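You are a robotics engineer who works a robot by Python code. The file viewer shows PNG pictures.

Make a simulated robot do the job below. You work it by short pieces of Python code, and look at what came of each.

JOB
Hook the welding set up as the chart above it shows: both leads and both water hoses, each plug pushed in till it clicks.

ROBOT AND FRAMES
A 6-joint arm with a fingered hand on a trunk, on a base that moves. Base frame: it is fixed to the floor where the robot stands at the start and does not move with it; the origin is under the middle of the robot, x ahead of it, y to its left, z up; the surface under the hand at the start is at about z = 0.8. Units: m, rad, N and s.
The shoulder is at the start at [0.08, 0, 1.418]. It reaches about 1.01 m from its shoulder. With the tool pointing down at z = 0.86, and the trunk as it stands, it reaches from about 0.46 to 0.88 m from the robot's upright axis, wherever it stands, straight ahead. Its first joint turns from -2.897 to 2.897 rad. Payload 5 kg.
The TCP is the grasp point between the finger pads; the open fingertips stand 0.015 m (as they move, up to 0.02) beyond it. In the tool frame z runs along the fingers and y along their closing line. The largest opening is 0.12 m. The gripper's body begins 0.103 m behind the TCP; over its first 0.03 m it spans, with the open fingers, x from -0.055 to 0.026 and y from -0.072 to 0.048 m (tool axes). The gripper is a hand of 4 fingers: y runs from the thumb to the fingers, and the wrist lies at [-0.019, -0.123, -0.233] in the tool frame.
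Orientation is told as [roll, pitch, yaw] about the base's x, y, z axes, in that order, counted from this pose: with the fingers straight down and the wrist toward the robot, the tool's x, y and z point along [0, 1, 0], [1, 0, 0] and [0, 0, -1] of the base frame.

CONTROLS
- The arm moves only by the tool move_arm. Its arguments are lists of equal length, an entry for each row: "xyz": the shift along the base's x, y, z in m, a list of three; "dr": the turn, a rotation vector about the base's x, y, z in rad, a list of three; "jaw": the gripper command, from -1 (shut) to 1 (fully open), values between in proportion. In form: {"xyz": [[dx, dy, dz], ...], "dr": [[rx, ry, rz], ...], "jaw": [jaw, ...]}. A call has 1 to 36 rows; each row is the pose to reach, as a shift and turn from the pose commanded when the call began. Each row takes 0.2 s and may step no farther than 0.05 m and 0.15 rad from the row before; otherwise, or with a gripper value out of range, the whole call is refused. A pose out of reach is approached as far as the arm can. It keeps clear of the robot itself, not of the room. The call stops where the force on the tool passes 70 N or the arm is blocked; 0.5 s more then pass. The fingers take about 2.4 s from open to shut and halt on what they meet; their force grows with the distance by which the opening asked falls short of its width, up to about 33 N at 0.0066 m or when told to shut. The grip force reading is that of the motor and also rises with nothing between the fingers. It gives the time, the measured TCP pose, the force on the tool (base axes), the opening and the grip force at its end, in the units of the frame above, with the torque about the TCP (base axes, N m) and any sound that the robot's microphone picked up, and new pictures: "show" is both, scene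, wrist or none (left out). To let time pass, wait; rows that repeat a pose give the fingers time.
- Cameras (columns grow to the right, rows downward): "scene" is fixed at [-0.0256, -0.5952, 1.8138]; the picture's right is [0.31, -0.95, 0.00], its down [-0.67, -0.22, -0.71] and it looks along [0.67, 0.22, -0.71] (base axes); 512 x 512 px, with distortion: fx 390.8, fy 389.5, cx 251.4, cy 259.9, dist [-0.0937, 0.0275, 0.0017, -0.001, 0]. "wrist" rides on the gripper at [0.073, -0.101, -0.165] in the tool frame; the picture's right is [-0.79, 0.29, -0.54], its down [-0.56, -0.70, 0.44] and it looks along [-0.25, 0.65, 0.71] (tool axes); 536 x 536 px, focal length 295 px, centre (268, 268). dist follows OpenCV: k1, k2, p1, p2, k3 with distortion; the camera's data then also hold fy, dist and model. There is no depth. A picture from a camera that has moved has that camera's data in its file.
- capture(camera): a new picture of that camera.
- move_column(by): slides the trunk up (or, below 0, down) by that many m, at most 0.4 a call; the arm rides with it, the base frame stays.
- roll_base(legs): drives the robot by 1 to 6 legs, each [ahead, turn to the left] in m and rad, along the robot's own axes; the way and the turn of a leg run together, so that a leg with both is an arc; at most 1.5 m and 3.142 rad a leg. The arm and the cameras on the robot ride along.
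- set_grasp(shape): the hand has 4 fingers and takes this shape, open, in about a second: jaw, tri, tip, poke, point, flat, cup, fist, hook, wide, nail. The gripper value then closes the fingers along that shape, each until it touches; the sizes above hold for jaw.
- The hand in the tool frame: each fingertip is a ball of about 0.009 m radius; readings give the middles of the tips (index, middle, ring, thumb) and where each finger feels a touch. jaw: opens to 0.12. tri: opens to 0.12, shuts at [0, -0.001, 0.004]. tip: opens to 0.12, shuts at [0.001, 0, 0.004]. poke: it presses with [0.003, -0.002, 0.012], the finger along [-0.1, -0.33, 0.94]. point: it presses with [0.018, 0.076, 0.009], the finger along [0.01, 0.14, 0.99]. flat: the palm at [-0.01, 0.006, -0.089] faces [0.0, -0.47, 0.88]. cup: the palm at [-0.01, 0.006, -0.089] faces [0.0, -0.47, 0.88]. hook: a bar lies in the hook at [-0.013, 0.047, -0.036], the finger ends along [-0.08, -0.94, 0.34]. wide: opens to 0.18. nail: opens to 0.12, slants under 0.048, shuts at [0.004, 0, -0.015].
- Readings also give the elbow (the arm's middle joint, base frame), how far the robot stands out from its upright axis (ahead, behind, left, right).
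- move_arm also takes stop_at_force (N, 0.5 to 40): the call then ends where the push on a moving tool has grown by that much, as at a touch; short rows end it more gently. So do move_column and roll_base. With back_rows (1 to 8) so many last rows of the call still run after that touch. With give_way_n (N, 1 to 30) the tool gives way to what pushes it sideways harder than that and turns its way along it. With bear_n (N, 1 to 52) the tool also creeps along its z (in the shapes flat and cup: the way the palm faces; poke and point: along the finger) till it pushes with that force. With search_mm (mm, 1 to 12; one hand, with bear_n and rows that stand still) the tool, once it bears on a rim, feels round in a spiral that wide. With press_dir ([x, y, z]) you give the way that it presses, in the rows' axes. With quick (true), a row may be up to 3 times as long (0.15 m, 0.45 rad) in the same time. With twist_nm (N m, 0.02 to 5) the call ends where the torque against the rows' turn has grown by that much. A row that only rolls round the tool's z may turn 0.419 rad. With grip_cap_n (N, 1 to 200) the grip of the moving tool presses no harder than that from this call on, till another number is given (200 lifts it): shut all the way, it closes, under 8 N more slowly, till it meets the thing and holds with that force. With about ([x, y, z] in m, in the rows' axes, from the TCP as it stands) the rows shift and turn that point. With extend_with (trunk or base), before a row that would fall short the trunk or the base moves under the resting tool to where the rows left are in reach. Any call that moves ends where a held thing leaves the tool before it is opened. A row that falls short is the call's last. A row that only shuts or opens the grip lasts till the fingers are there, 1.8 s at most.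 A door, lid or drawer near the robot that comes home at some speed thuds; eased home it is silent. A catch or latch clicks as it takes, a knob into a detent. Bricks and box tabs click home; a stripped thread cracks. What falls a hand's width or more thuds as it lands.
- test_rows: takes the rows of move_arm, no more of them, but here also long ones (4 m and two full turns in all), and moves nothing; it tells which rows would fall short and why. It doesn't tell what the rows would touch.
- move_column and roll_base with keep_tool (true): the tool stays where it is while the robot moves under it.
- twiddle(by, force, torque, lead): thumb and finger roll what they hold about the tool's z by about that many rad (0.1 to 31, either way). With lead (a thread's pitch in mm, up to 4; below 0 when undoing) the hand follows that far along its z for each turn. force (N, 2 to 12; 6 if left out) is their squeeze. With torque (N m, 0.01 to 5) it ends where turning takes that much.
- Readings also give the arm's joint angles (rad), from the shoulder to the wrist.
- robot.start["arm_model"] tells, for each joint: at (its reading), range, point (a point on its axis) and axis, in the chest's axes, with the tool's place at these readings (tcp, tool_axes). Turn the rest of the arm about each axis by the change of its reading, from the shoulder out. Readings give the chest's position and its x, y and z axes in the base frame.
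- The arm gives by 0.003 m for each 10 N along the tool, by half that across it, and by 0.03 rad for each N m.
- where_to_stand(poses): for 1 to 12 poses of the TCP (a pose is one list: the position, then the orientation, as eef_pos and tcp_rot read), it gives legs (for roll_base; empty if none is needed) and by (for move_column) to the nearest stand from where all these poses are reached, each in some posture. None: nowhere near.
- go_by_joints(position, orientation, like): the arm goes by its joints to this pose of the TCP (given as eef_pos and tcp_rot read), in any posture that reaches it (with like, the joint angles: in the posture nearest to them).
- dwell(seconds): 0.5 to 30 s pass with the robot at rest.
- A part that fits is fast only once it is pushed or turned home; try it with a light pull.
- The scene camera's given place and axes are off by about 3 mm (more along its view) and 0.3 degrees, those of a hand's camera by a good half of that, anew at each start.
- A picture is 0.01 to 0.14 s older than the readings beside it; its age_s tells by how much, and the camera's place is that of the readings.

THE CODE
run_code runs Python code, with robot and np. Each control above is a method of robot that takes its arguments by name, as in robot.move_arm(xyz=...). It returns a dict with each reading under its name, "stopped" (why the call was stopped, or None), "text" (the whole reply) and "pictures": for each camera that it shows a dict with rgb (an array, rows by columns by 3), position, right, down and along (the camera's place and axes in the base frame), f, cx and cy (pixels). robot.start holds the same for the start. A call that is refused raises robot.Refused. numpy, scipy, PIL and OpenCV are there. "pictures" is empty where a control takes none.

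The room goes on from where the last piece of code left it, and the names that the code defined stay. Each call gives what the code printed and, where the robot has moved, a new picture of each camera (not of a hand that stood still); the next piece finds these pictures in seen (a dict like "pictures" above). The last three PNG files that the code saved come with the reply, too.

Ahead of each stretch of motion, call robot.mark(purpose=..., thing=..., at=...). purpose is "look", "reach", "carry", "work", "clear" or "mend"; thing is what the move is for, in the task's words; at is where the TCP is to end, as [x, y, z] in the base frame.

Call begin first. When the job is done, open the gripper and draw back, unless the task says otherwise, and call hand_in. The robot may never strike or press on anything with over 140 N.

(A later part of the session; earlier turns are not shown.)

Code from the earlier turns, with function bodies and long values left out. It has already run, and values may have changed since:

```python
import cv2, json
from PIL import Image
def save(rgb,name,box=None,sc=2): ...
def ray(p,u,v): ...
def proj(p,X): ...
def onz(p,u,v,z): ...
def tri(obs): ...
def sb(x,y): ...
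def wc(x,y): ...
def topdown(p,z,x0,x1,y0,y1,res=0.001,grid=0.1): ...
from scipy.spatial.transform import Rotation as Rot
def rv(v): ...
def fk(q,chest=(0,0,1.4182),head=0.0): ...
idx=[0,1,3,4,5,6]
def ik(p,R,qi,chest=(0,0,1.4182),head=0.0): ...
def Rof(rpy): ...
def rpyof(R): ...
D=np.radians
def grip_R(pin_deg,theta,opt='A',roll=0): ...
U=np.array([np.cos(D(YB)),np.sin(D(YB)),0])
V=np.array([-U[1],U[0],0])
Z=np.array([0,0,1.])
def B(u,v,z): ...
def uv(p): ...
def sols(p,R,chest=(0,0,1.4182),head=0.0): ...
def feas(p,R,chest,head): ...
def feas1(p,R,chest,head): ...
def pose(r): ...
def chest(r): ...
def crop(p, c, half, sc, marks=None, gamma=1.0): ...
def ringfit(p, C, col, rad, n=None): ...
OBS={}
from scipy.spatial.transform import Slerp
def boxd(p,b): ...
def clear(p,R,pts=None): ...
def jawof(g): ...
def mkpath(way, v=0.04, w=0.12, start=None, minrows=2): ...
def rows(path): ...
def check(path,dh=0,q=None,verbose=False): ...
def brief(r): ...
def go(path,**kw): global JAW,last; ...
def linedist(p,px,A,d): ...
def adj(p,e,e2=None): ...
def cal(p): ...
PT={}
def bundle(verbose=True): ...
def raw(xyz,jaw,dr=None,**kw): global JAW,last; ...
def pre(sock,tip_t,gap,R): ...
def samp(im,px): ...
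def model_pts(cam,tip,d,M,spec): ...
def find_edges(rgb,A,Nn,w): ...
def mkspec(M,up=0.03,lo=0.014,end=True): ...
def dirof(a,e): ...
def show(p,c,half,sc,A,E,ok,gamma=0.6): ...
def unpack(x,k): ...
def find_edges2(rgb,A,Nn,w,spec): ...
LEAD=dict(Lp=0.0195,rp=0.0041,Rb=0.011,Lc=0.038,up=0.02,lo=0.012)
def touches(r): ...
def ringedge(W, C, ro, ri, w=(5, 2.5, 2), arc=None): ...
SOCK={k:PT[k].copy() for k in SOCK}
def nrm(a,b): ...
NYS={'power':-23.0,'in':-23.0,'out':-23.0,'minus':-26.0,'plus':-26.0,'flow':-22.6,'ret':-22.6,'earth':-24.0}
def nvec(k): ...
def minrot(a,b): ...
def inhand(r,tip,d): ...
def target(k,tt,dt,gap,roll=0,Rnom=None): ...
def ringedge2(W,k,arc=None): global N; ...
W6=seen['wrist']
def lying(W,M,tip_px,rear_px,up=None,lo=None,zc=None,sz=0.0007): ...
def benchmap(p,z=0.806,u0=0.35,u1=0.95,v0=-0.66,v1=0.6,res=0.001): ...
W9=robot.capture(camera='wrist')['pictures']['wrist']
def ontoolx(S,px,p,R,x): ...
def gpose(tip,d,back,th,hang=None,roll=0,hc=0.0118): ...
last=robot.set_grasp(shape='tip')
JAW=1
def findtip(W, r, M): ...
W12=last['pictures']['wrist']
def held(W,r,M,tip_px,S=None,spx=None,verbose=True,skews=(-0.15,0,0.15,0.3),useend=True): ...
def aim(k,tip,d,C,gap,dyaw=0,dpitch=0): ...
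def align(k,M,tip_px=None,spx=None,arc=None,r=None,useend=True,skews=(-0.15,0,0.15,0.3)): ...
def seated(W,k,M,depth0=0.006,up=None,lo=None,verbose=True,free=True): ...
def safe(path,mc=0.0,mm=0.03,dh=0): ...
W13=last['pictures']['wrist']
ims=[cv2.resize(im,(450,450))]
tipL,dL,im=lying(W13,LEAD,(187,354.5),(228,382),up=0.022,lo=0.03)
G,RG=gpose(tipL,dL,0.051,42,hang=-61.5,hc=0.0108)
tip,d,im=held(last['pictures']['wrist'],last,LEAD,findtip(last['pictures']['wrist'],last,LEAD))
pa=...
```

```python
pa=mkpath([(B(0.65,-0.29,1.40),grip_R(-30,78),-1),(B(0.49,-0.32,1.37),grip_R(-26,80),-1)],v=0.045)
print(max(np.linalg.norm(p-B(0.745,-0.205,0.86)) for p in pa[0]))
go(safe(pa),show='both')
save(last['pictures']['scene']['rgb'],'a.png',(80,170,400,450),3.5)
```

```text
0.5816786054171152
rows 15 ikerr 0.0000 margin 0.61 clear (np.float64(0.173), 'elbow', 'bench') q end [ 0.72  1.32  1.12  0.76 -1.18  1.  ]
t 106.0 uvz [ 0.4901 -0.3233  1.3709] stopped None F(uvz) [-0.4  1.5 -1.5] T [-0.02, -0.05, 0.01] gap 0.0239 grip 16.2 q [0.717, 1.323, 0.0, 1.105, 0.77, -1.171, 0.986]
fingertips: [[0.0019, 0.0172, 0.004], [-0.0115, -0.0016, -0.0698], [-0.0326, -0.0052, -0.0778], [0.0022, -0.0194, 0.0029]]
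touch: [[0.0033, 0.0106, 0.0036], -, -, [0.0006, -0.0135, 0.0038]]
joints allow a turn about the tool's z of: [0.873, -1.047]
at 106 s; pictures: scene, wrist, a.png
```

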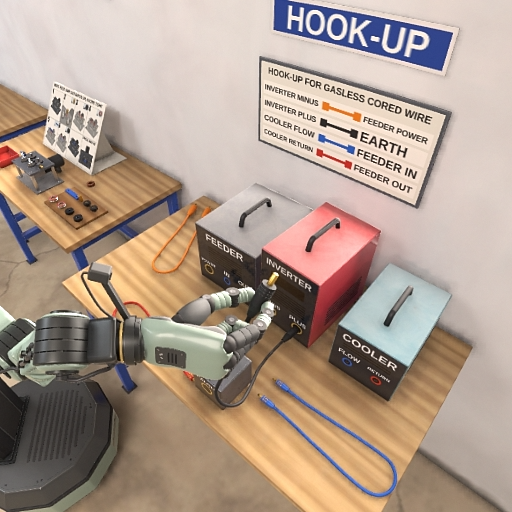

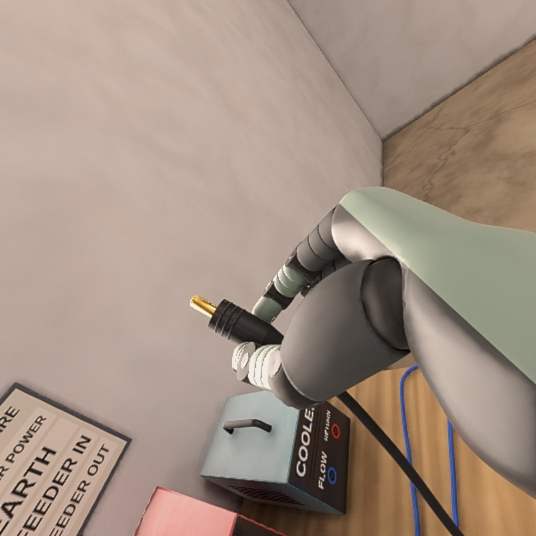

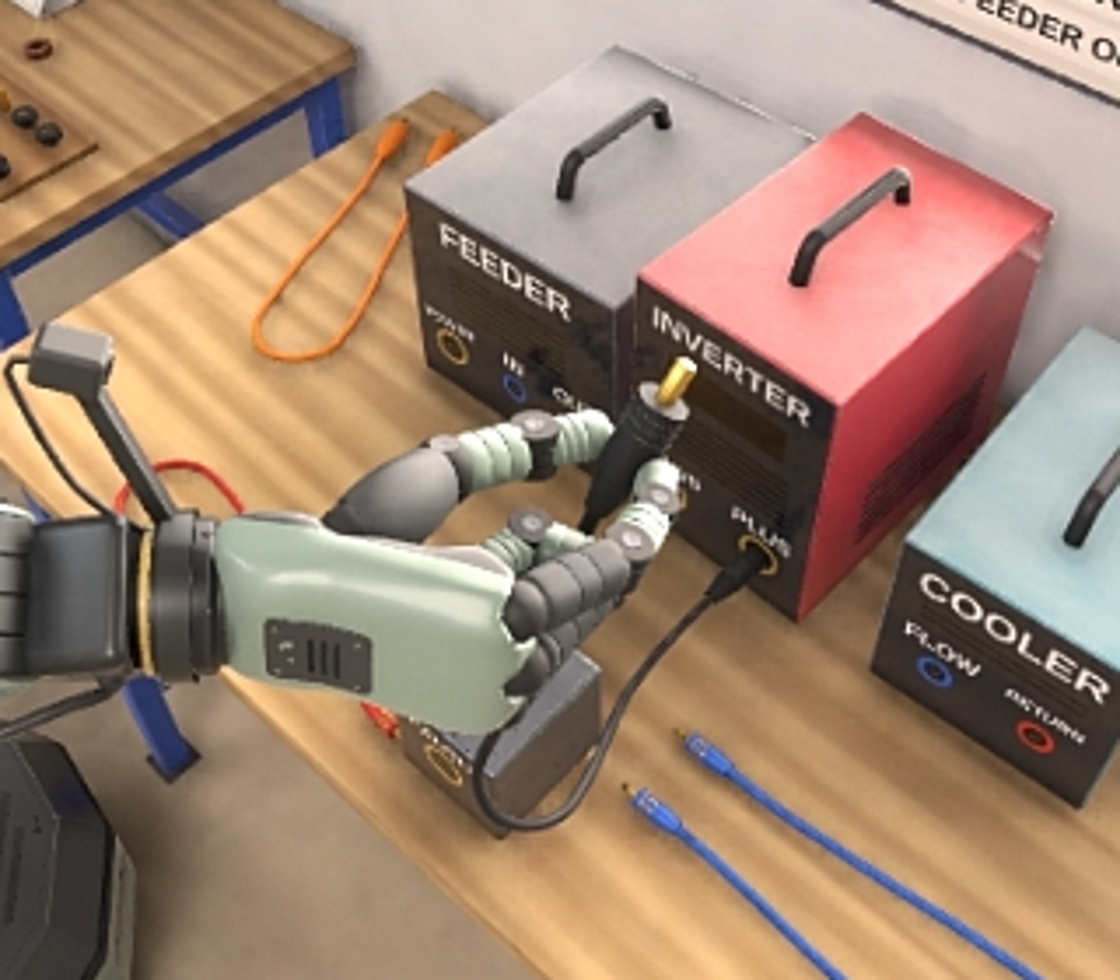

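```python
W=last['pictures']['wrist']
tip,d,im=held(W,last,LEAD,(194,300));Image.fromarray(im).save('b.png')
tt,dt=inhand(last,tip,d)
th_now=np.degrees(np.arctan2(dt[2],dt[0]))
PP,RP=target('earth',tt,dt,0.028,Rnom=grip_R(NYS['earth'],th_now,'A',0))
print(uv(PP))
pa=mkpath([(B(0.41,-0.28,1.13),grip_R(-22,56),-1),(B(0.40,-0.215,0.92),Slerp([0,1],Rot.from_matrix([grip_R(-22,56),RP]))(0.75).as_matrix(),-1),(PP,RP,-1)],v=0.045)
go(safe(pa),show='both')
save(last['pictures']['scene']['rgb'],'a.png',(100,280,340,500),4.5)
```

```text
tip uvz [ 0.506  -0.32    1.4183] yaw 32.9 pitch 81.3 | in hand: theta -5.5 skew -7.5 grip at 0.0469 off [-0.0013 -0.0037 -0.0081] sd [0.0016 0.0025 0.0007 0.2771 0.0098] cost 19.0
[ 0.4214 -0.1425  0.8729]
rows 17 ikerr 0.0000 margin 0.25 clear (np.float64(0.051), 'thb', 'earth') q end [ 0.34  0.64  1.63 -0.47 -1.76  0.45]
t 110.0 uvz [ 0.4213 -0.1409  0.871 ] stopped None F(uvz) [ 0.5 -0.2 -1. ] T [-0.01, -0.03, 0.06] gap 0.0204 grip 7.2 q [0.339, 0.634, 0.0, 1.63, -0.468, -1.759, 0.45]
fingertips: [[0.002, 0.0157, 0.0043], [-0.0115, -0.0016, -0.0698], [-0.0326, -0.0052, -0.0778], [0.0006, -0.0204, 0.0031]]
touch: [[0.0017, 0.0096, 0.0047], -, -, [0.0002, -0.0128, 0.006]]
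joints allow a turn about the tool's z of: [0.873, -2.443]
at 110 s; pictures: scene, wrist, b.png, a.png
```

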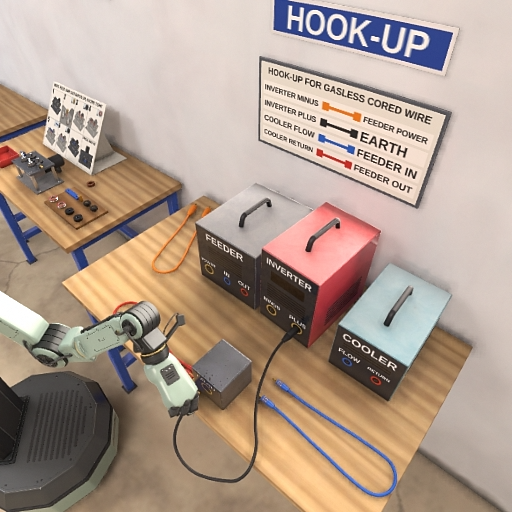

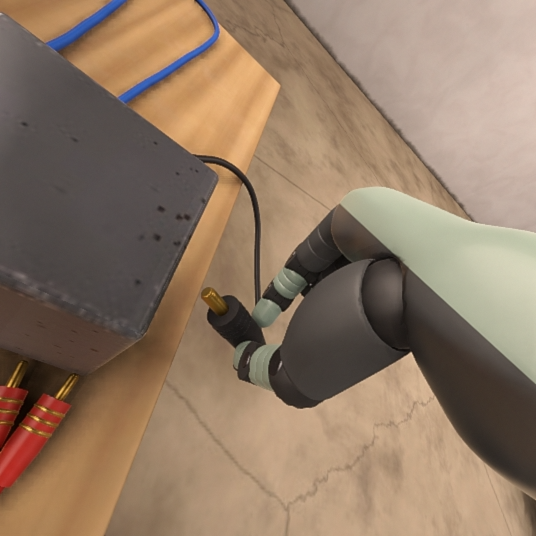

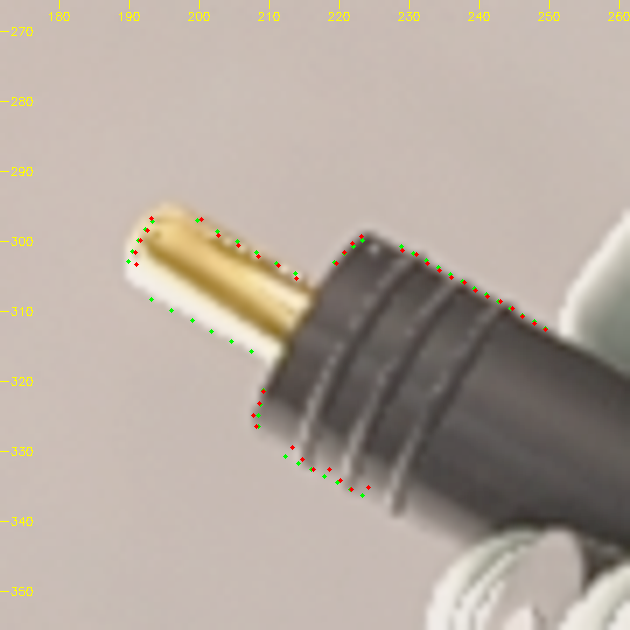

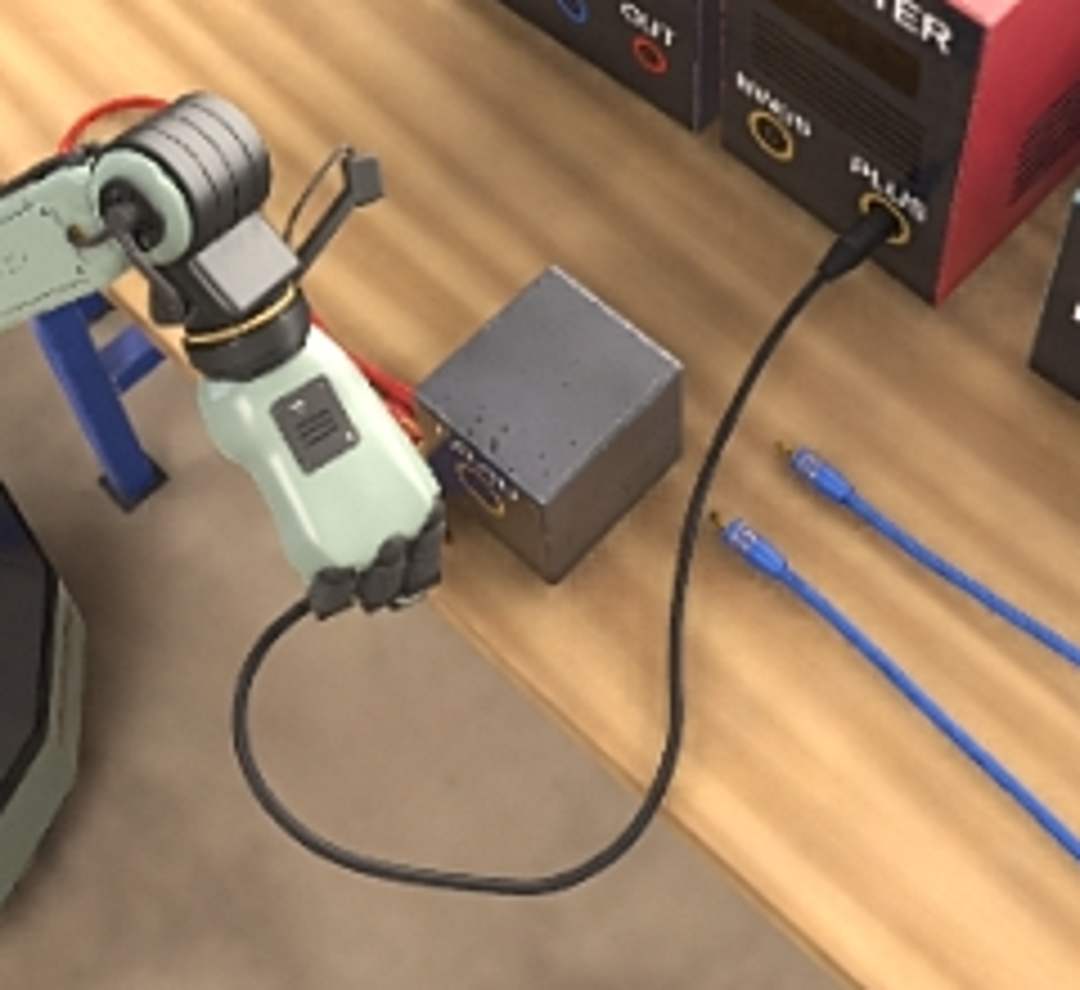

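```python
W14=last['pictures']['wrist'];S14=last['pictures']['scene'];r14=last
tip,d,im=held(W14,last,LEAD,(207,293),skews=(-0.3,-0.15,0,0.15,0.3))
Image.fromarray(np.hstack([im,cv2.resize(crop(W14,(240,330),60,6,gamma=0.6),(630,630)),crop(S14,proj(cal(S14),tip)[0],15,21,list(proj(cal(S14),[tip,tip-d*.02])),0.7)])).save('a.png')
print(last['text'])
```

```text
tip uvz [ 0.4339 -0.169   0.8233] yaw -90.4 pitch -49.1 | in hand: theta 60.5 skew 34.1 grip at 0.0529 off [ 0.0019  0.0018 -0.0025] sd [0.0022 0.0012 0.0035 0.0356 0.0217] cost 33.6
time: 110.0
eef_pos: [0.3276, -0.3001, 0.871]
tcp_rot: [-0.096, 0.0, -2.12]
force: [0.4, -0.4, -1.0]
torque: [-0.01, -0.03, 0.06]
finger_gap: 0.0204
grasp_force: 7.2
shape: tip
fingertips: [[0.002, 0.0157, 0.0043], [-0.0115, -0.0016, -0.0698], [-0.0326, -0.0052, -0.0778], [0.0006, -0.0204, 0.0031]]
touch: [[0.0017, 0.0096, 0.0047], -, -, [0.0002, -0.0128, 0.006]]
joint angles: [0.339, 0.634, 0.0, 1.63, -0.468, -1.759, 0.45]
elbow: [0.3552, 0.0841, 0.9133]
joints allow a turn about the tool's z of: [0.873, -2.443]
trunk travel left (down, up): [-0.502, 0.338]
robot x, y, heading: [0.2778, 0.4318, -1.095]
stands out: [0.724, 0.296, 0.338, 0.352]
chest position: [0.278, 0.4268, 1.2224]
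chest axes: [[0.461, -0.8874, -0.0001], [0.8874, 0.461, 0.0001], [0.0, -0.0001, 1.0]]
at 110 s; pictures: a.png
```

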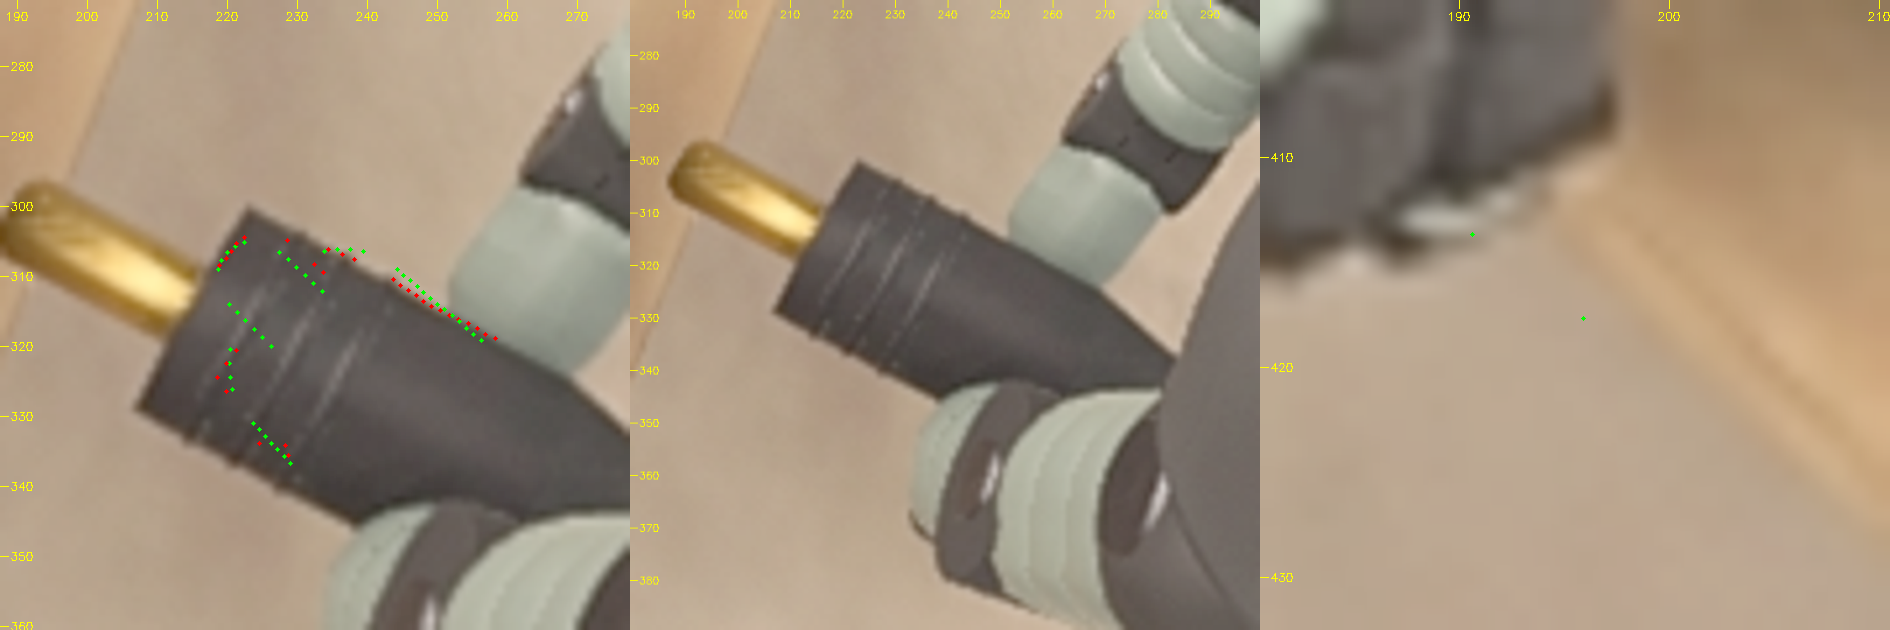

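```python
ta,da,ia=held(W14,last,LEAD,(191,301))
rc=robot.capture(camera='wrist');W15=rc['pictures']['wrist'];print(rc['text'])
Image.fromarray(np.hstack([ia,cv2.resize(crop(W15,(240,325),60,6,gamma=0.6),(630,630))])).save('a.png')
```

```text
tip uvz [ 0.4691 -0.149   0.8468] yaw -35.3 pitch -19.7 | in hand: theta 14.2 skew 3.6 grip at 0.0516 off [ 0.0004 -0.0002 -0.0014] sd [0.0007 0.0004 0.0012 0.0167 0.0263] cost 2.0
taken
at 113 s; pictures: a.png
```

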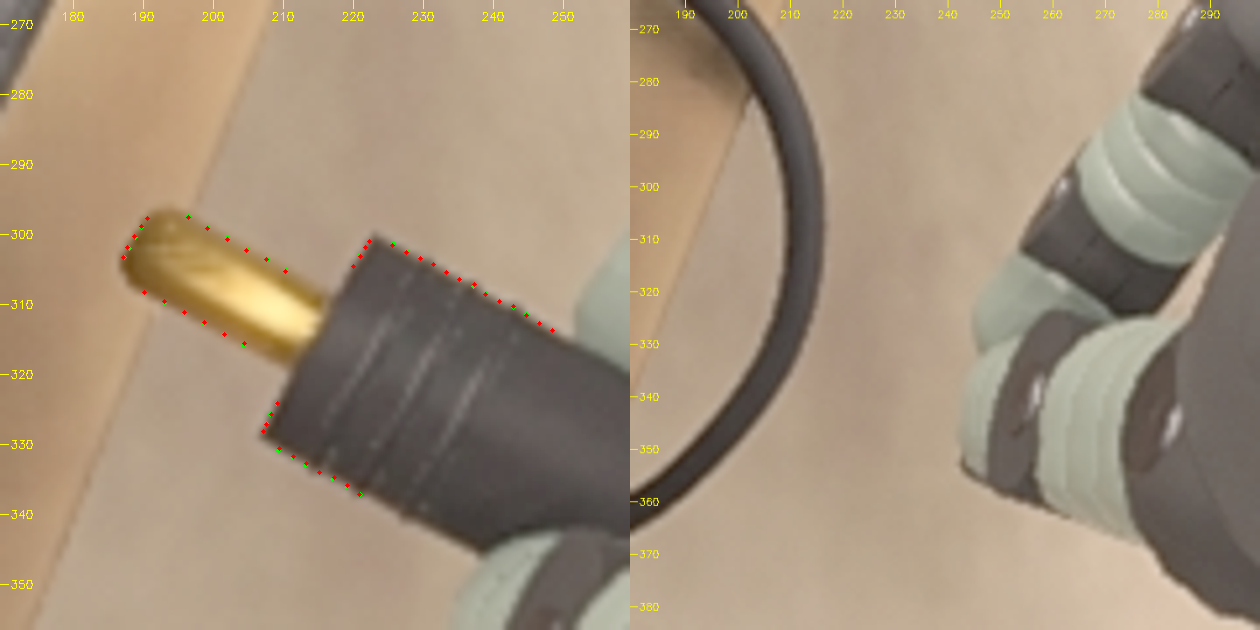

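```python
rc=robot.dwell(seconds=1.5);last=rc;brief(rc)
W15=robot.capture(camera='wrist')['pictures']['wrist'];S15=robot.capture(camera='scene')['pictures']['scene']
save(S15['rgb'],'a.png',(100,280,340,512),4.5);save(W15['rgb'],'b.png',None,2)
```

```text
t 116.8 uvz [ 0.4212 -0.1412  0.8713] stopped None F(uvz) [ 0.4 -0.6 -1.3] T [0.0, 0.0, 0.02] gap 0.0001 grip 15.7 q [0.339, 0.635, 0.0, 1.628, -0.466, -1.761, 0.45]
mean force: [0.04, 0.11, -0.07]
fingertips: [[0.0029, 0.0059, 0.0049], [-0.0108, -0.0029, -0.0701], [-0.0326, -0.0052, -0.0778], [-0.0005, -0.0065, 0.0028]]
at 117 s; pictures: scene, wrist, a.png, b.png
```

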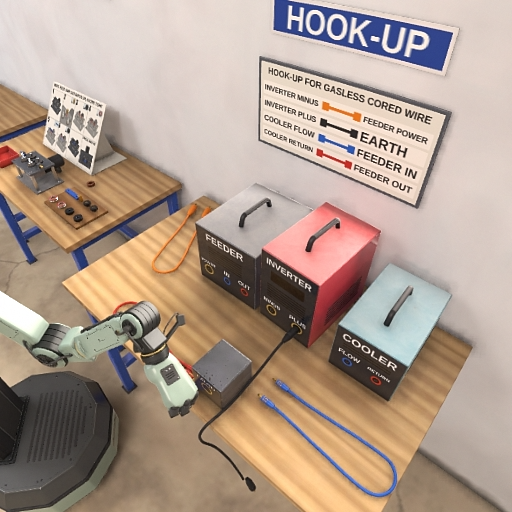

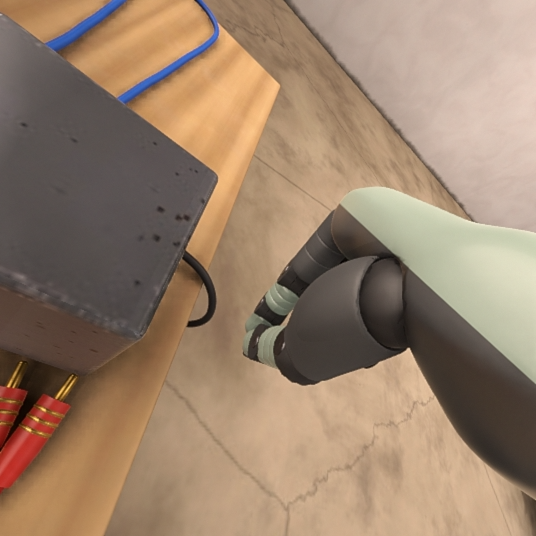

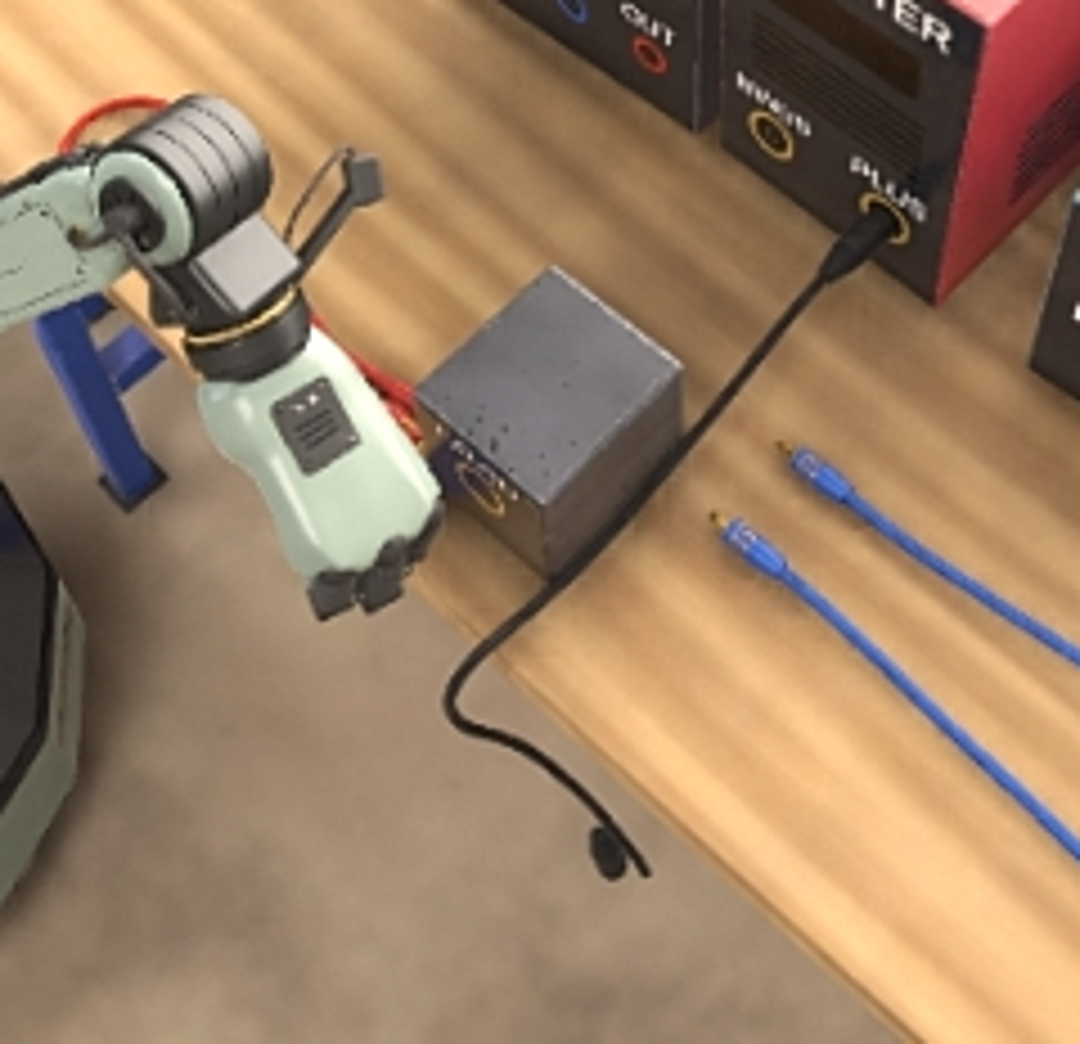

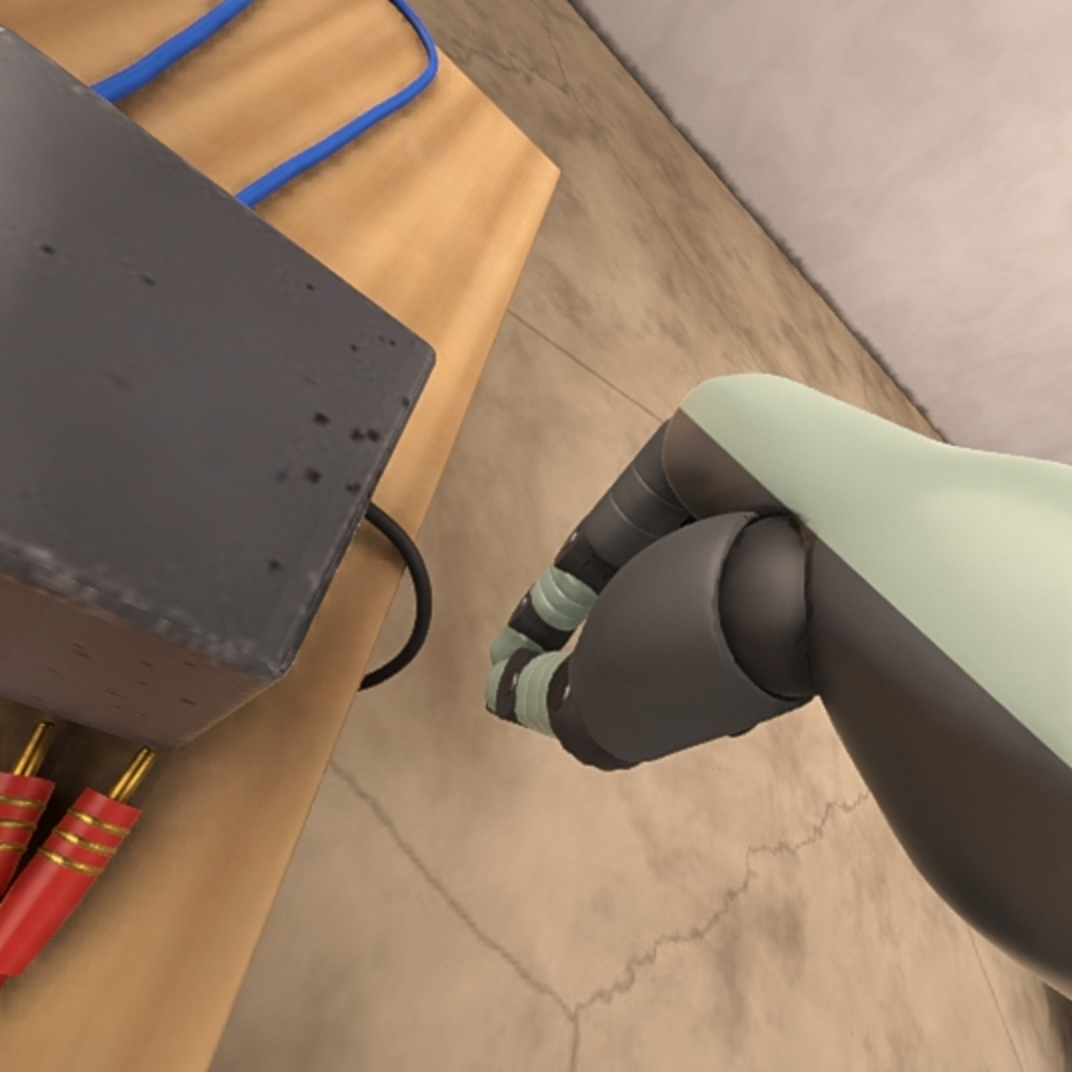

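```python
ims=[]
for i in range(6):
    if i==3: robot.dwell(seconds=5)
    Sx=robot.capture(camera='scene')['pictures']['scene'];ims.append(np.array(Image.fromarray(Sx['rgb']).crop((170,390,290,512)).resize((420,427),Image.BICUBIC)))
Image.fromarray(np.vstack([np.hstack(ims[:3]),np.hstack(ims[3:])])).save('a.png')
```

```text
at 126 s; pictures: scene, wrist, a.png
```

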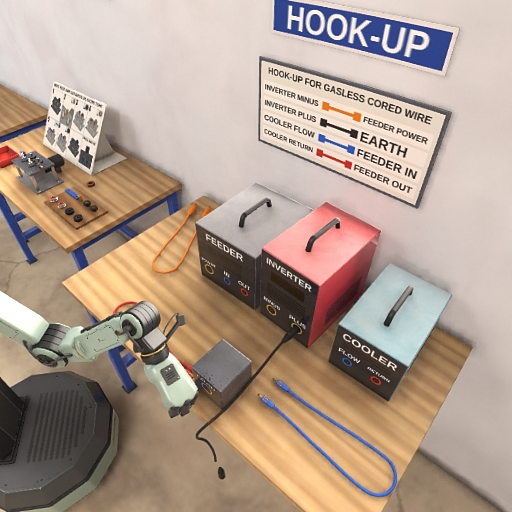

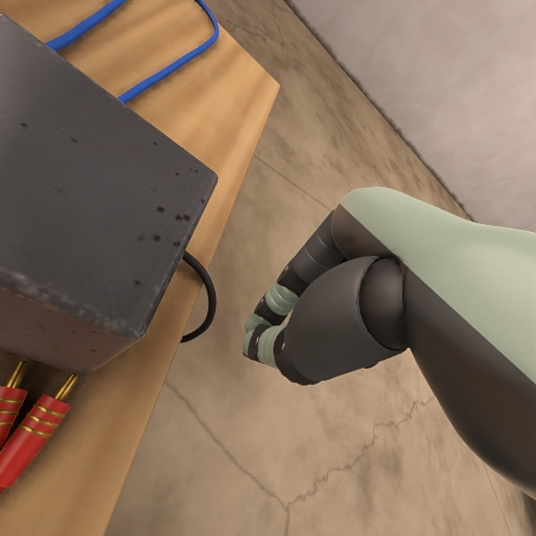

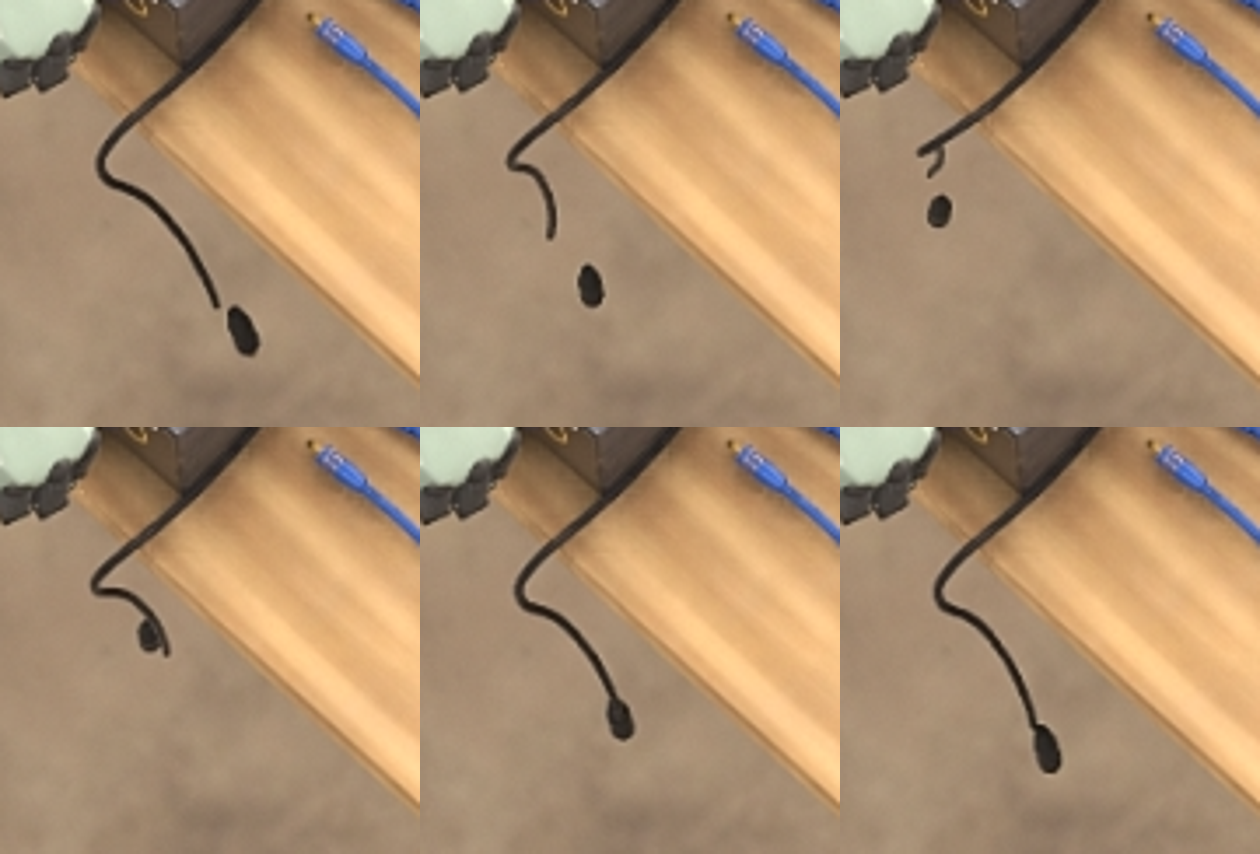

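```python
for z in(0.40,0.435,0.47): print(z,[uv(onz(cal(S15),*px,z)) for px in((222,470),(235,478),(205,455))])
def Rxz(x,z):
    x=x/np.linalg.norm(x);z=z-(z@x)*x;z/=np.linalg.norm(z);return np.stack([x,np.cross(z,x),z],1)
c,hd=chest(last)
for az in(-90,-75,-60):
  for dh in(-0.25,-0.35,-0.45):
    R=Rxz(-Z,np.cos(D(az))*U+np.sin(D(az))*V);p=B(0.40,-0.2,0.435)
    for q in sols(p,R,c+dh*Z,hd):
        if q[5]<0: pts=fk(q,c+dh*Z,hd)[2];print(az,dh,q[idx].round(2),'elbow',uv(pts[3]).round(2),'j6',uv(pts[5]).round(2),clear(p,R,pts))
```

```text
0.4 [array([ 0.4599, -0.2057,  0.4   ]), array([ 0.4708, -0.2558,  0.4   ]), array([ 0.4556, -0.1274,  0.4   ])]
0.435 [array([ 0.4539, -0.2143,  0.435 ]), array([ 0.4646, -0.2631,  0.435 ]), array([ 0.4497, -0.1378,  0.435 ])]
0.47 [array([ 0.448 , -0.2228,  0.47  ]), array([ 0.4584, -0.2704,  0.47  ]), array([ 0.4439, -0.1483,  0.47  ])]
-90 -0.25 [ 0.59  0.21  1.09  2.22 -0.43  2.44] elbow [0.18 0.34 0.58] j6 [0.28 0.03 0.45] (np.float64(0.21), 'upper', 'bench')
-90 -0.35 [ 0.59  0.15  1.47  1.43 -0.34 -2.99] elbow [0.17 0.36 0.48] j6 [0.28 0.03 0.45] (np.float64(0.211), 'palm2', 'bench')
-90 -0.45 [ 0.59  0.17  1.74  0.81 -0.47 -2.32] elbow [0.18 0.35 0.38] j6 [0.28 0.03 0.45] (np.float64(0.211), 'palm2', 'bench')
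-75 -0.25 [ 0.73  0.29  0.97  1.89 -0.79  2.7 ] elbow [0.17 0.3  0.59] j6 [ 0.22 -0.01  0.45] (np.float64(0.218), 'palm2', 'bench')
-75 -0.45 [ 0.73  0.23  1.66  1.24 -0.79 -2.69] elbow [0.16 0.32 0.39] j6 [ 0.22 -0.01  0.45] (np.float64(0.218), 'palm2', 'bench')
-60 -0.25 [ 0.83  0.47  0.69  1.77 -1.15  2.68] elbow [0.16 0.24 0.63] j6 [ 0.18 -0.06  0.45] (np.float64(0.221), 'ring', 'bench')
-60 -0.45 [ 0.83  0.35  1.48  1.44 -1.12 -2.85] elbow [0.15 0.28 0.4 ] j6 [ 0.18 -0.06  0.45] (np.float64(0.221), 'ring', 'bench')
at 126 s; pictures: none, as the robot has not moved
```

```python
def hangR(az,th):
    h=np.cos(D(az))*U+np.sin(D(az))*V
    return Rxz(-Z*np.cos(D(th))-h*np.sin(D(th)),h*np.cos(D(th))-Z*np.sin(D(th)))
p0,Q0=pose(last)
for az in(-90,-70,-50):
 for th in(8,18):
  for dh in(-0.15,-0.22,-0.3):
    R=hangR(az,th);p=B(0.45,-0.22,0.435)
    st=(B(0.30,-0.08,0.87+dh),Q0);q,_=ik(*st,last['joint angles'],c+dh*Z,hd)
    pa=mkpath([(p-R[:,2]*0.1,R,0),(p,R,0)],start=st);print(az,th,dh,end=' ');check(pa,dh,q)
```

```text
-90 8 -0.15 rows 21 ikerr 0.0682 margin 0.00 jump 0.66 clear (np.float64(-0.036), 'cam', 'bench') q end [ 0.35  0.4   0.69 -2.86 -0.3   1.38]
-90 8 -0.22 rows 21 ikerr 0.0000 margin 0.17 jump 0.34 clear (np.float64(-0.028), 'j6', 'bench') q end [ 0.51  0.34  0.91 -0.9   0.33 -0.64]
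-90 8 -0.3 rows 21 ikerr 0.0000 margin 0.16 jump 0.59 clear (np.float64(-0.024), 'j6', 'bench') q end [ 0.51  0.26  1.26  1.3  -0.27 -2.8 ]
-90 18 -0.15 rows 20 ikerr 0.0291 margin 0.00 jump 1.07 clear (np.float64(-0.035), 'cam', 'bench') q end [ 0.51  0.37  0.87  1.55 -0.27 -3.  ]
-90 18 -0.22 rows 20 ikerr 0.0000 margin 0.16 jump 0.46 clear (np.float64(-0.03), 'cam', 'bench') q end [ 0.52  0.33  1.05  1.35 -0.29 -2.79]
-90 18 -0.3 rows 20 ikerr 0.0000 margin 0.15 jump 0.30 clear (np.float64(-0.018), 'j6', 'bench') q end [ 0.52  0.29  1.35  0.73 -0.42 -2.14]
-70 8 -0.15 rows 23 ikerr 0.0818 margin 0.00 jump 1.24 clear (np.float64(0.0), 'cam', 'bench') q end [ 0.63  0.36  0.95  1.4  -0.66 -3.  ]
-70 8 -0.22 rows 23 ikerr 0.0458 margin 0.00 jump 0.58 clear (np.float64(0.0), 'cam', 'bench') q end [ 0.65  0.35  1.05  1.42 -0.72 -3.  ]
-70 8 -0.3 rows 23 ikerr 0.0066 margin 0.00 jump 0.39 clear (np.float64(0.007), 'cam', 'bench') q end [ 0.67  0.35  1.16  1.45 -0.77 -3.  ]
-70 18 -0.15 rows 23 ikerr 0.0439 margin 0.00 jump 0.40 clear (np.float64(0.005), 'cam', 'bench') q end [ 0.65  0.43  0.81  1.41 -0.7  -3.  ]
-70 18 -0.22 rows 23 ikerr 0.0059 margin 0.00 jump 0.31 clear (np.float64(0.005), 'cam', 'bench') q end [ 0.67  0.42  0.92  1.43 -0.76 -3.  ]
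-70 18 -0.3 rows 23 ikerr 0.0000 margin 0.16 jump 0.24 clear (np.float64(0.006), 'cam', 'bench') q end [ 0.67  0.38  1.21  1.21 -0.83 -2.69]
-50 8 -0.15 rows 25 ikerr 0.1116 margin 0.00 jump 0.47 clear (np.float64(0.03), 'cam', 'bench') q end [ 0.72  0.45  0.88  1.32 -1.03 -3.  ]
-50 8 -0.22 rows 25 ikerr 0.0751 margin 0.00 jump 0.36 clear (np.float64(0.02), 'cam', 'bench') q end [ 0.74  0.47  0.94  1.36 -1.1  -3.  ]
-50 8 -0.3 rows 25 ikerr 0.0348 margin 0.00 jump 0.29 clear (np.float64(0.02), 'cam', 'bench') q end [ 0.77  0.5   1.01  1.4  -1.18 -3.  ]
-50 18 -0.15 rows 25 ikerr 0.0773 margin 0.00 jump 0.29 clear (np.float64(0.038), 'cam', 'bench') q end [ 0.72  0.53  0.74  1.28 -1.05 -3.  ]
-50 18 -0.22 rows 25 ikerr 0.0397 margin 0.00 jump 0.24 clear (np.float64(0.021), 'cam', 'bench') q end [ 0.75  0.56  0.8   1.31 -1.13 -3.  ]
-50 18 -0.3 rows 25 ikerr 0.0000 margin 0.01 jump 0.21 clear (np.float64(0.021), 'cam', 'bench') q end [ 0.77  0.59  0.85  1.35 -1.22 -2.99]
at 126 s; pictures: none, as the robot has not moved
```

```python
robot.mark(purpose="mend",thing="black lead, second plug, hanging",at=B(0.45,-0.22,0.435).tolist())
RH=hangR(-85,15);dh=-0.38
p0,Q0=pose(last);Qa=Slerp([0,1],Rot.from_matrix([Q0,RH]))(0.3).as_matrix()
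pa=mkpath([(B(0.29,-0.10,0.87),Qa,0.6)]);q=check(pa)
st=(pa[0][-1]+dh*Z,Qa)
for d_ in(-0.1,-0.2,-0.3,-0.38):
    qq,_=ik(pa[0][-1],Qa,q,c,hd);print(clear(pa[0][-1]+d_*Z,Qa,fk(qq,c+d_*Z,hd)[2]))
PH=B(0.45,-0.22,0.435)-RH[:,2]*0.13-U*0.04
pb=mkpath([(PH,RH,0.6)],start=st);q=check(pb,dh,q,True)
check(mkpath([(B(0.45,-0.22,0.435),RH,0)],start=(PH,RH)),dh,q)
```

```text
rows 7 ikerr 0.0000 margin 0.26 jump 0.12 clear (np.float64(0.059), 'thb', 'earth') q end [ 0.49  0.24  2.14 -0.36 -1.45 -0.2 ]
(np.float64(0.075), 'cam', 'bench')
(np.float64(0.052), 'cam', 'bench')
(np.float64(0.061), 'cam', 'bench')
(np.float64(0.078), 'j6', 'bench')
[ 0.294 -0.1    0.489] [ 0.49  0.22  2.15 -0.35 -1.41 -0.24] 0.0 (np.float64(0.078), 'j6', 'bench')
[ 0.303 -0.099  0.487] [ 0.47  0.18  2.15 -0.34 -1.33 -0.32] 0.0 (np.float64(0.081), 'j6', 'bench')
[ 0.311 -0.099  0.486] [ 0.46  0.14  2.16 -0.32 -1.24 -0.4 ] 0.0 (np.float64(0.085), 'j6', 'bench')
[ 0.32  -0.099  0.484] [ 0.46  0.11  2.16 -0.28 -1.15 -0.5 ] 0.0 (np.float64(0.091), 'j6', 'bench')
[ 0.329 -0.098  0.482] [ 0.46  0.08  2.16 -0.24 -1.07 -0.6 ] 0.0 (np.float64(0.099), 'j6', 'bench')
[ 0.337 -0.098  0.481] [ 0.46  0.05  2.15 -0.18 -0.99 -0.72] 0.0 (np.float64(0.108), 'j6', 'bench')
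[ 0.346 -0.097  0.479] [ 0.47  0.03  2.14 -0.11 -0.92 -0.85] 0.0 (np.float64(0.117), 'j6', 'bench')
[ 0.354 -0.097  0.477] [ 0.48  0.01  2.13 -0.02 -0.85 -1.  ] 0.0 (np.float64(0.122), 'palm2', 'bench')
[ 0.363 -0.097  0.476] [ 0.49 -0.    2.12  0.08 -0.8  -1.16] 0.0 (np.float64(0.127), 'palm2', 'bench')
[ 0.372 -0.096  0.474] [ 0.51 -0.01  2.1   0.2  -0.77 -1.35] 0.0 (np.float64(0.133), 'palm2', 'bench')
[ 0.38  -0.096  0.472] [ 0.53 -0.02  2.08  0.33 -0.75 -1.54] 0.0 (np.float64(0.138), 'palm2', 'bench')
[ 0.389 -0.095  0.471] [ 0.55 -0.02  2.06  0.47 -0.75 -1.74] 0.0 (np.float64(0.144), 'palm2', 'bench')
[ 0.396 -0.095  0.469] [ 0.57 -0.01  2.04  0.57 -0.77 -1.89] 0.0 (np.float64(0.149), 'palm2', 'bench')
[ 0.399 -0.095  0.469] [ 0.57 -0.01  2.03  0.61 -0.78 -1.97] 0.0 (np.float64(0.152), 'palm2', 'bench')
rows 14 ikerr 0.0000 margin 0.41 jump 0.20 clear (np.float64(0.078), 'j6', 'bench') q end [ 0.57 -0.01  2.03  0.61 -0.78 -1.97]
rows 5 ikerr 0.0000 margin 0.60 jump 0.13 clear (np.float64(0.155), 'palm2', 'bench') q end [ 0.56  0.29  1.54  0.73 -0.62 -2.13]
at 126 s; pictures: none, as the robot has not moved
```

```python
go(safe(pa))
last=robot.set_grasp(shape='tri');JAW=1;brief(last)
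last=robot.move_column(by=dh);brief(last)
go(safe(mkpath([(PH,RH,0.6)])),show='both')
```

```text
rows 7 ikerr 0.0000 margin 0.26 clear (np.float64(0.059), 'thb', 'earth') q end [ 0.49  0.24  2.14 -0.36 -1.45 -0.2 ]
t 131.0 uvz [ 0.2892 -0.0994  0.87  ] stopped None F(uvz) [-0.5  0.2  0.2] T [-0.03, -0.02, 0.03] gap 0.0462 grip 0.0 q [0.494, 0.232, 0.0, 2.143, -0.36, -1.454, -0.202]
fingertips: [[-0.0001, 0.034, 0.0047], [-0.0112, -0.0039, -0.0542], [-0.0338, -0.0084, -0.0649], [0.0002, -0.0355, 0.0024]]
joints allow a turn about the tool's z of: [1.745, -1.222]
t 132.1 uvz [ 0.2892 -0.0994  0.8701] stopped None F(uvz) [-0.3  0.2 -0.1] T [-0.03, -0.03, 0.02] gap 0.1102 grip 0.1 q [0.494, 0.234, 0.0, 2.143, -0.36, -1.454, -0.202]
fingertips: [[0.0111, 0.0677, 0.004], [-0.0118, 0.0614, 0.005], [-0.0338, -0.0084, -0.0649], [0.0003, -0.0696, 0.0025]]
t 137.3 uvz [ 0.2906 -0.0995  0.4907] stopped None F(uvz) [-0.7 -0.5 -0.4] T [-0.01, 0.04, 0.01] gap 0.1163 grip 0.1 q [0.494, 0.232, 0.0, 2.142, -0.36, -1.452, -0.201]
fingertips: [[0.0114, 0.0683, 0.0038], [-0.0107, 0.0694, 0.0042], [-0.0338, -0.0084, -0.0649], [-0.0003, -0.0695, 0.0021]]
rows 14 ikerr 0.0000 margin 0.41 clear (np.float64(0.078), 'j6', 'bench') q end [ 0.57 -0.01  2.02  0.62 -0.77 -1.98]
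t 141.2 uvz [ 0.3982 -0.0951  0.4671] stopped None F(uvz) [ 0.4 -0.7  0. ] T [0.01, 0.0, 0.03] gap 0.096 grip 0.0 q [0.579, -0.009, 0.0, 2.021, 0.63, -0.775, -1.991]
fingertips: [[0.0112, 0.0569, 0.0049], [-0.0113, 0.0573, 0.0046], [-0.0327, -0.008, -0.066], [-0.0007, -0.0585, 0.0037]]
joints allow a turn about the tool's z of: [0.698, -1.92]
at 141 s; pictures: scene, wrist
```

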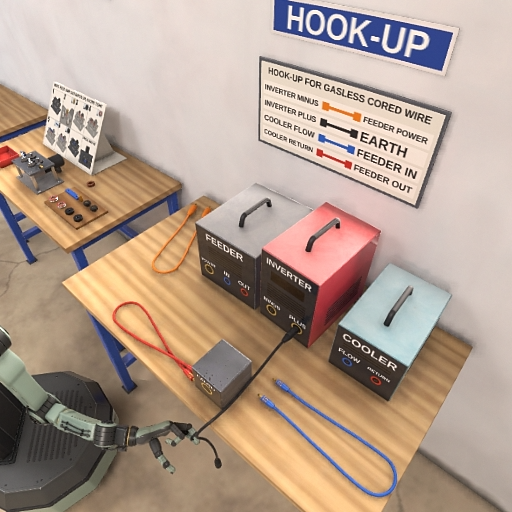

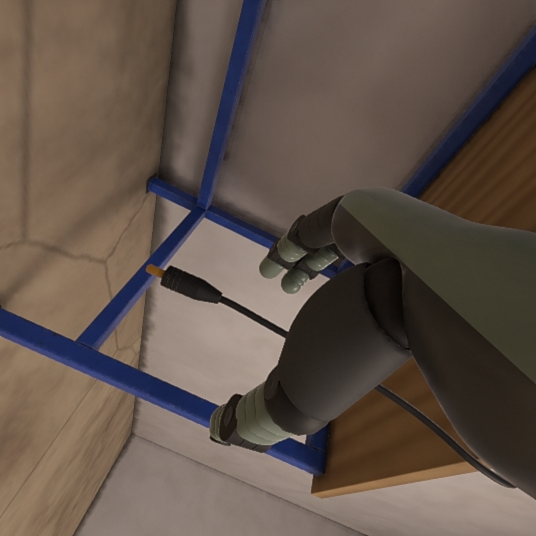

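```python
def pin_px(W,box=(60,150,290,420)):
    f=W['rgb'].astype(np.float32)+6;ch=1-f[...,2]/f[...,1]
    m=np.zeros(ch.shape,np.uint8);x0,y0,x1,y1=box;m[y0:y1,x0:x1]=((ch>0.48)&(f[...,0]>f[...,1]))[y0:y1,x0:x1]
    m=cv2.morphologyEx(m,cv2.MORPH_OPEN,np.ones((3,3),np.uint8));nl,lab,st,ce=cv2.connectedComponentsWithStats(m)
    if nl<2: return None
    return ce[1+st[1:,4].argmax()]
def blob_px(S,box=(195,448,260,500)):
    g=S['rgb'].astype(np.float32).mean(2);m=np.zeros(g.shape,np.uint8);x0,y0,x1,y1=box;m[y0:y1,x0:x1]=g[y0:y1,x0:x1]<70
    m=cv2.morphologyEx(m,cv2.MORPH_OPEN,np.ones((4,4),np.uint8));nl,lab,st,ce=cv2.connectedComponentsWithStats(m)
    return None if nl<2 else ce[1+st[1:,4].argmax()]-0.5
def track(nn=10):
    a=[];b=[]
    for i in range(nn):
        Wx=robot.capture(camera='wrist')['pictures']['wrist'];Sx=robot.capture(camera='scene')['pictures']['scene']
        a.append(pin_px(Wx));b.append(blob_px(Sx))
    a=np.array([x for x in a if x is not None]);b=np.array([x for x in b if x is not None]);print(a.round(0).tolist());print(b.round(1).tolist())
    return a,b,Wx,Sx
robot.dwell(seconds=30)
a,b,Wx,Sx=track()
```

```text
[[155.0, 271.0], [155.0, 271.0], [155.0, 271.0], [155.0, 271.0], [155.0, 271.0], [155.0, 271.0], [155.0, 271.0], [155.0, 271.0], [155.0, 271.0], [155.0, 271.0]]
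[[218.0, 463.4], [218.0, 463.4], [218.0, 463.4], [218.0, 463.4], [218.0, 463.4], [218.0, 463.4], [218.0, 463.4], [218.0, 463.4], [218.0, 463.4], [218.0, 463.4]]
at 171 s; pictures: scene, wrist
```

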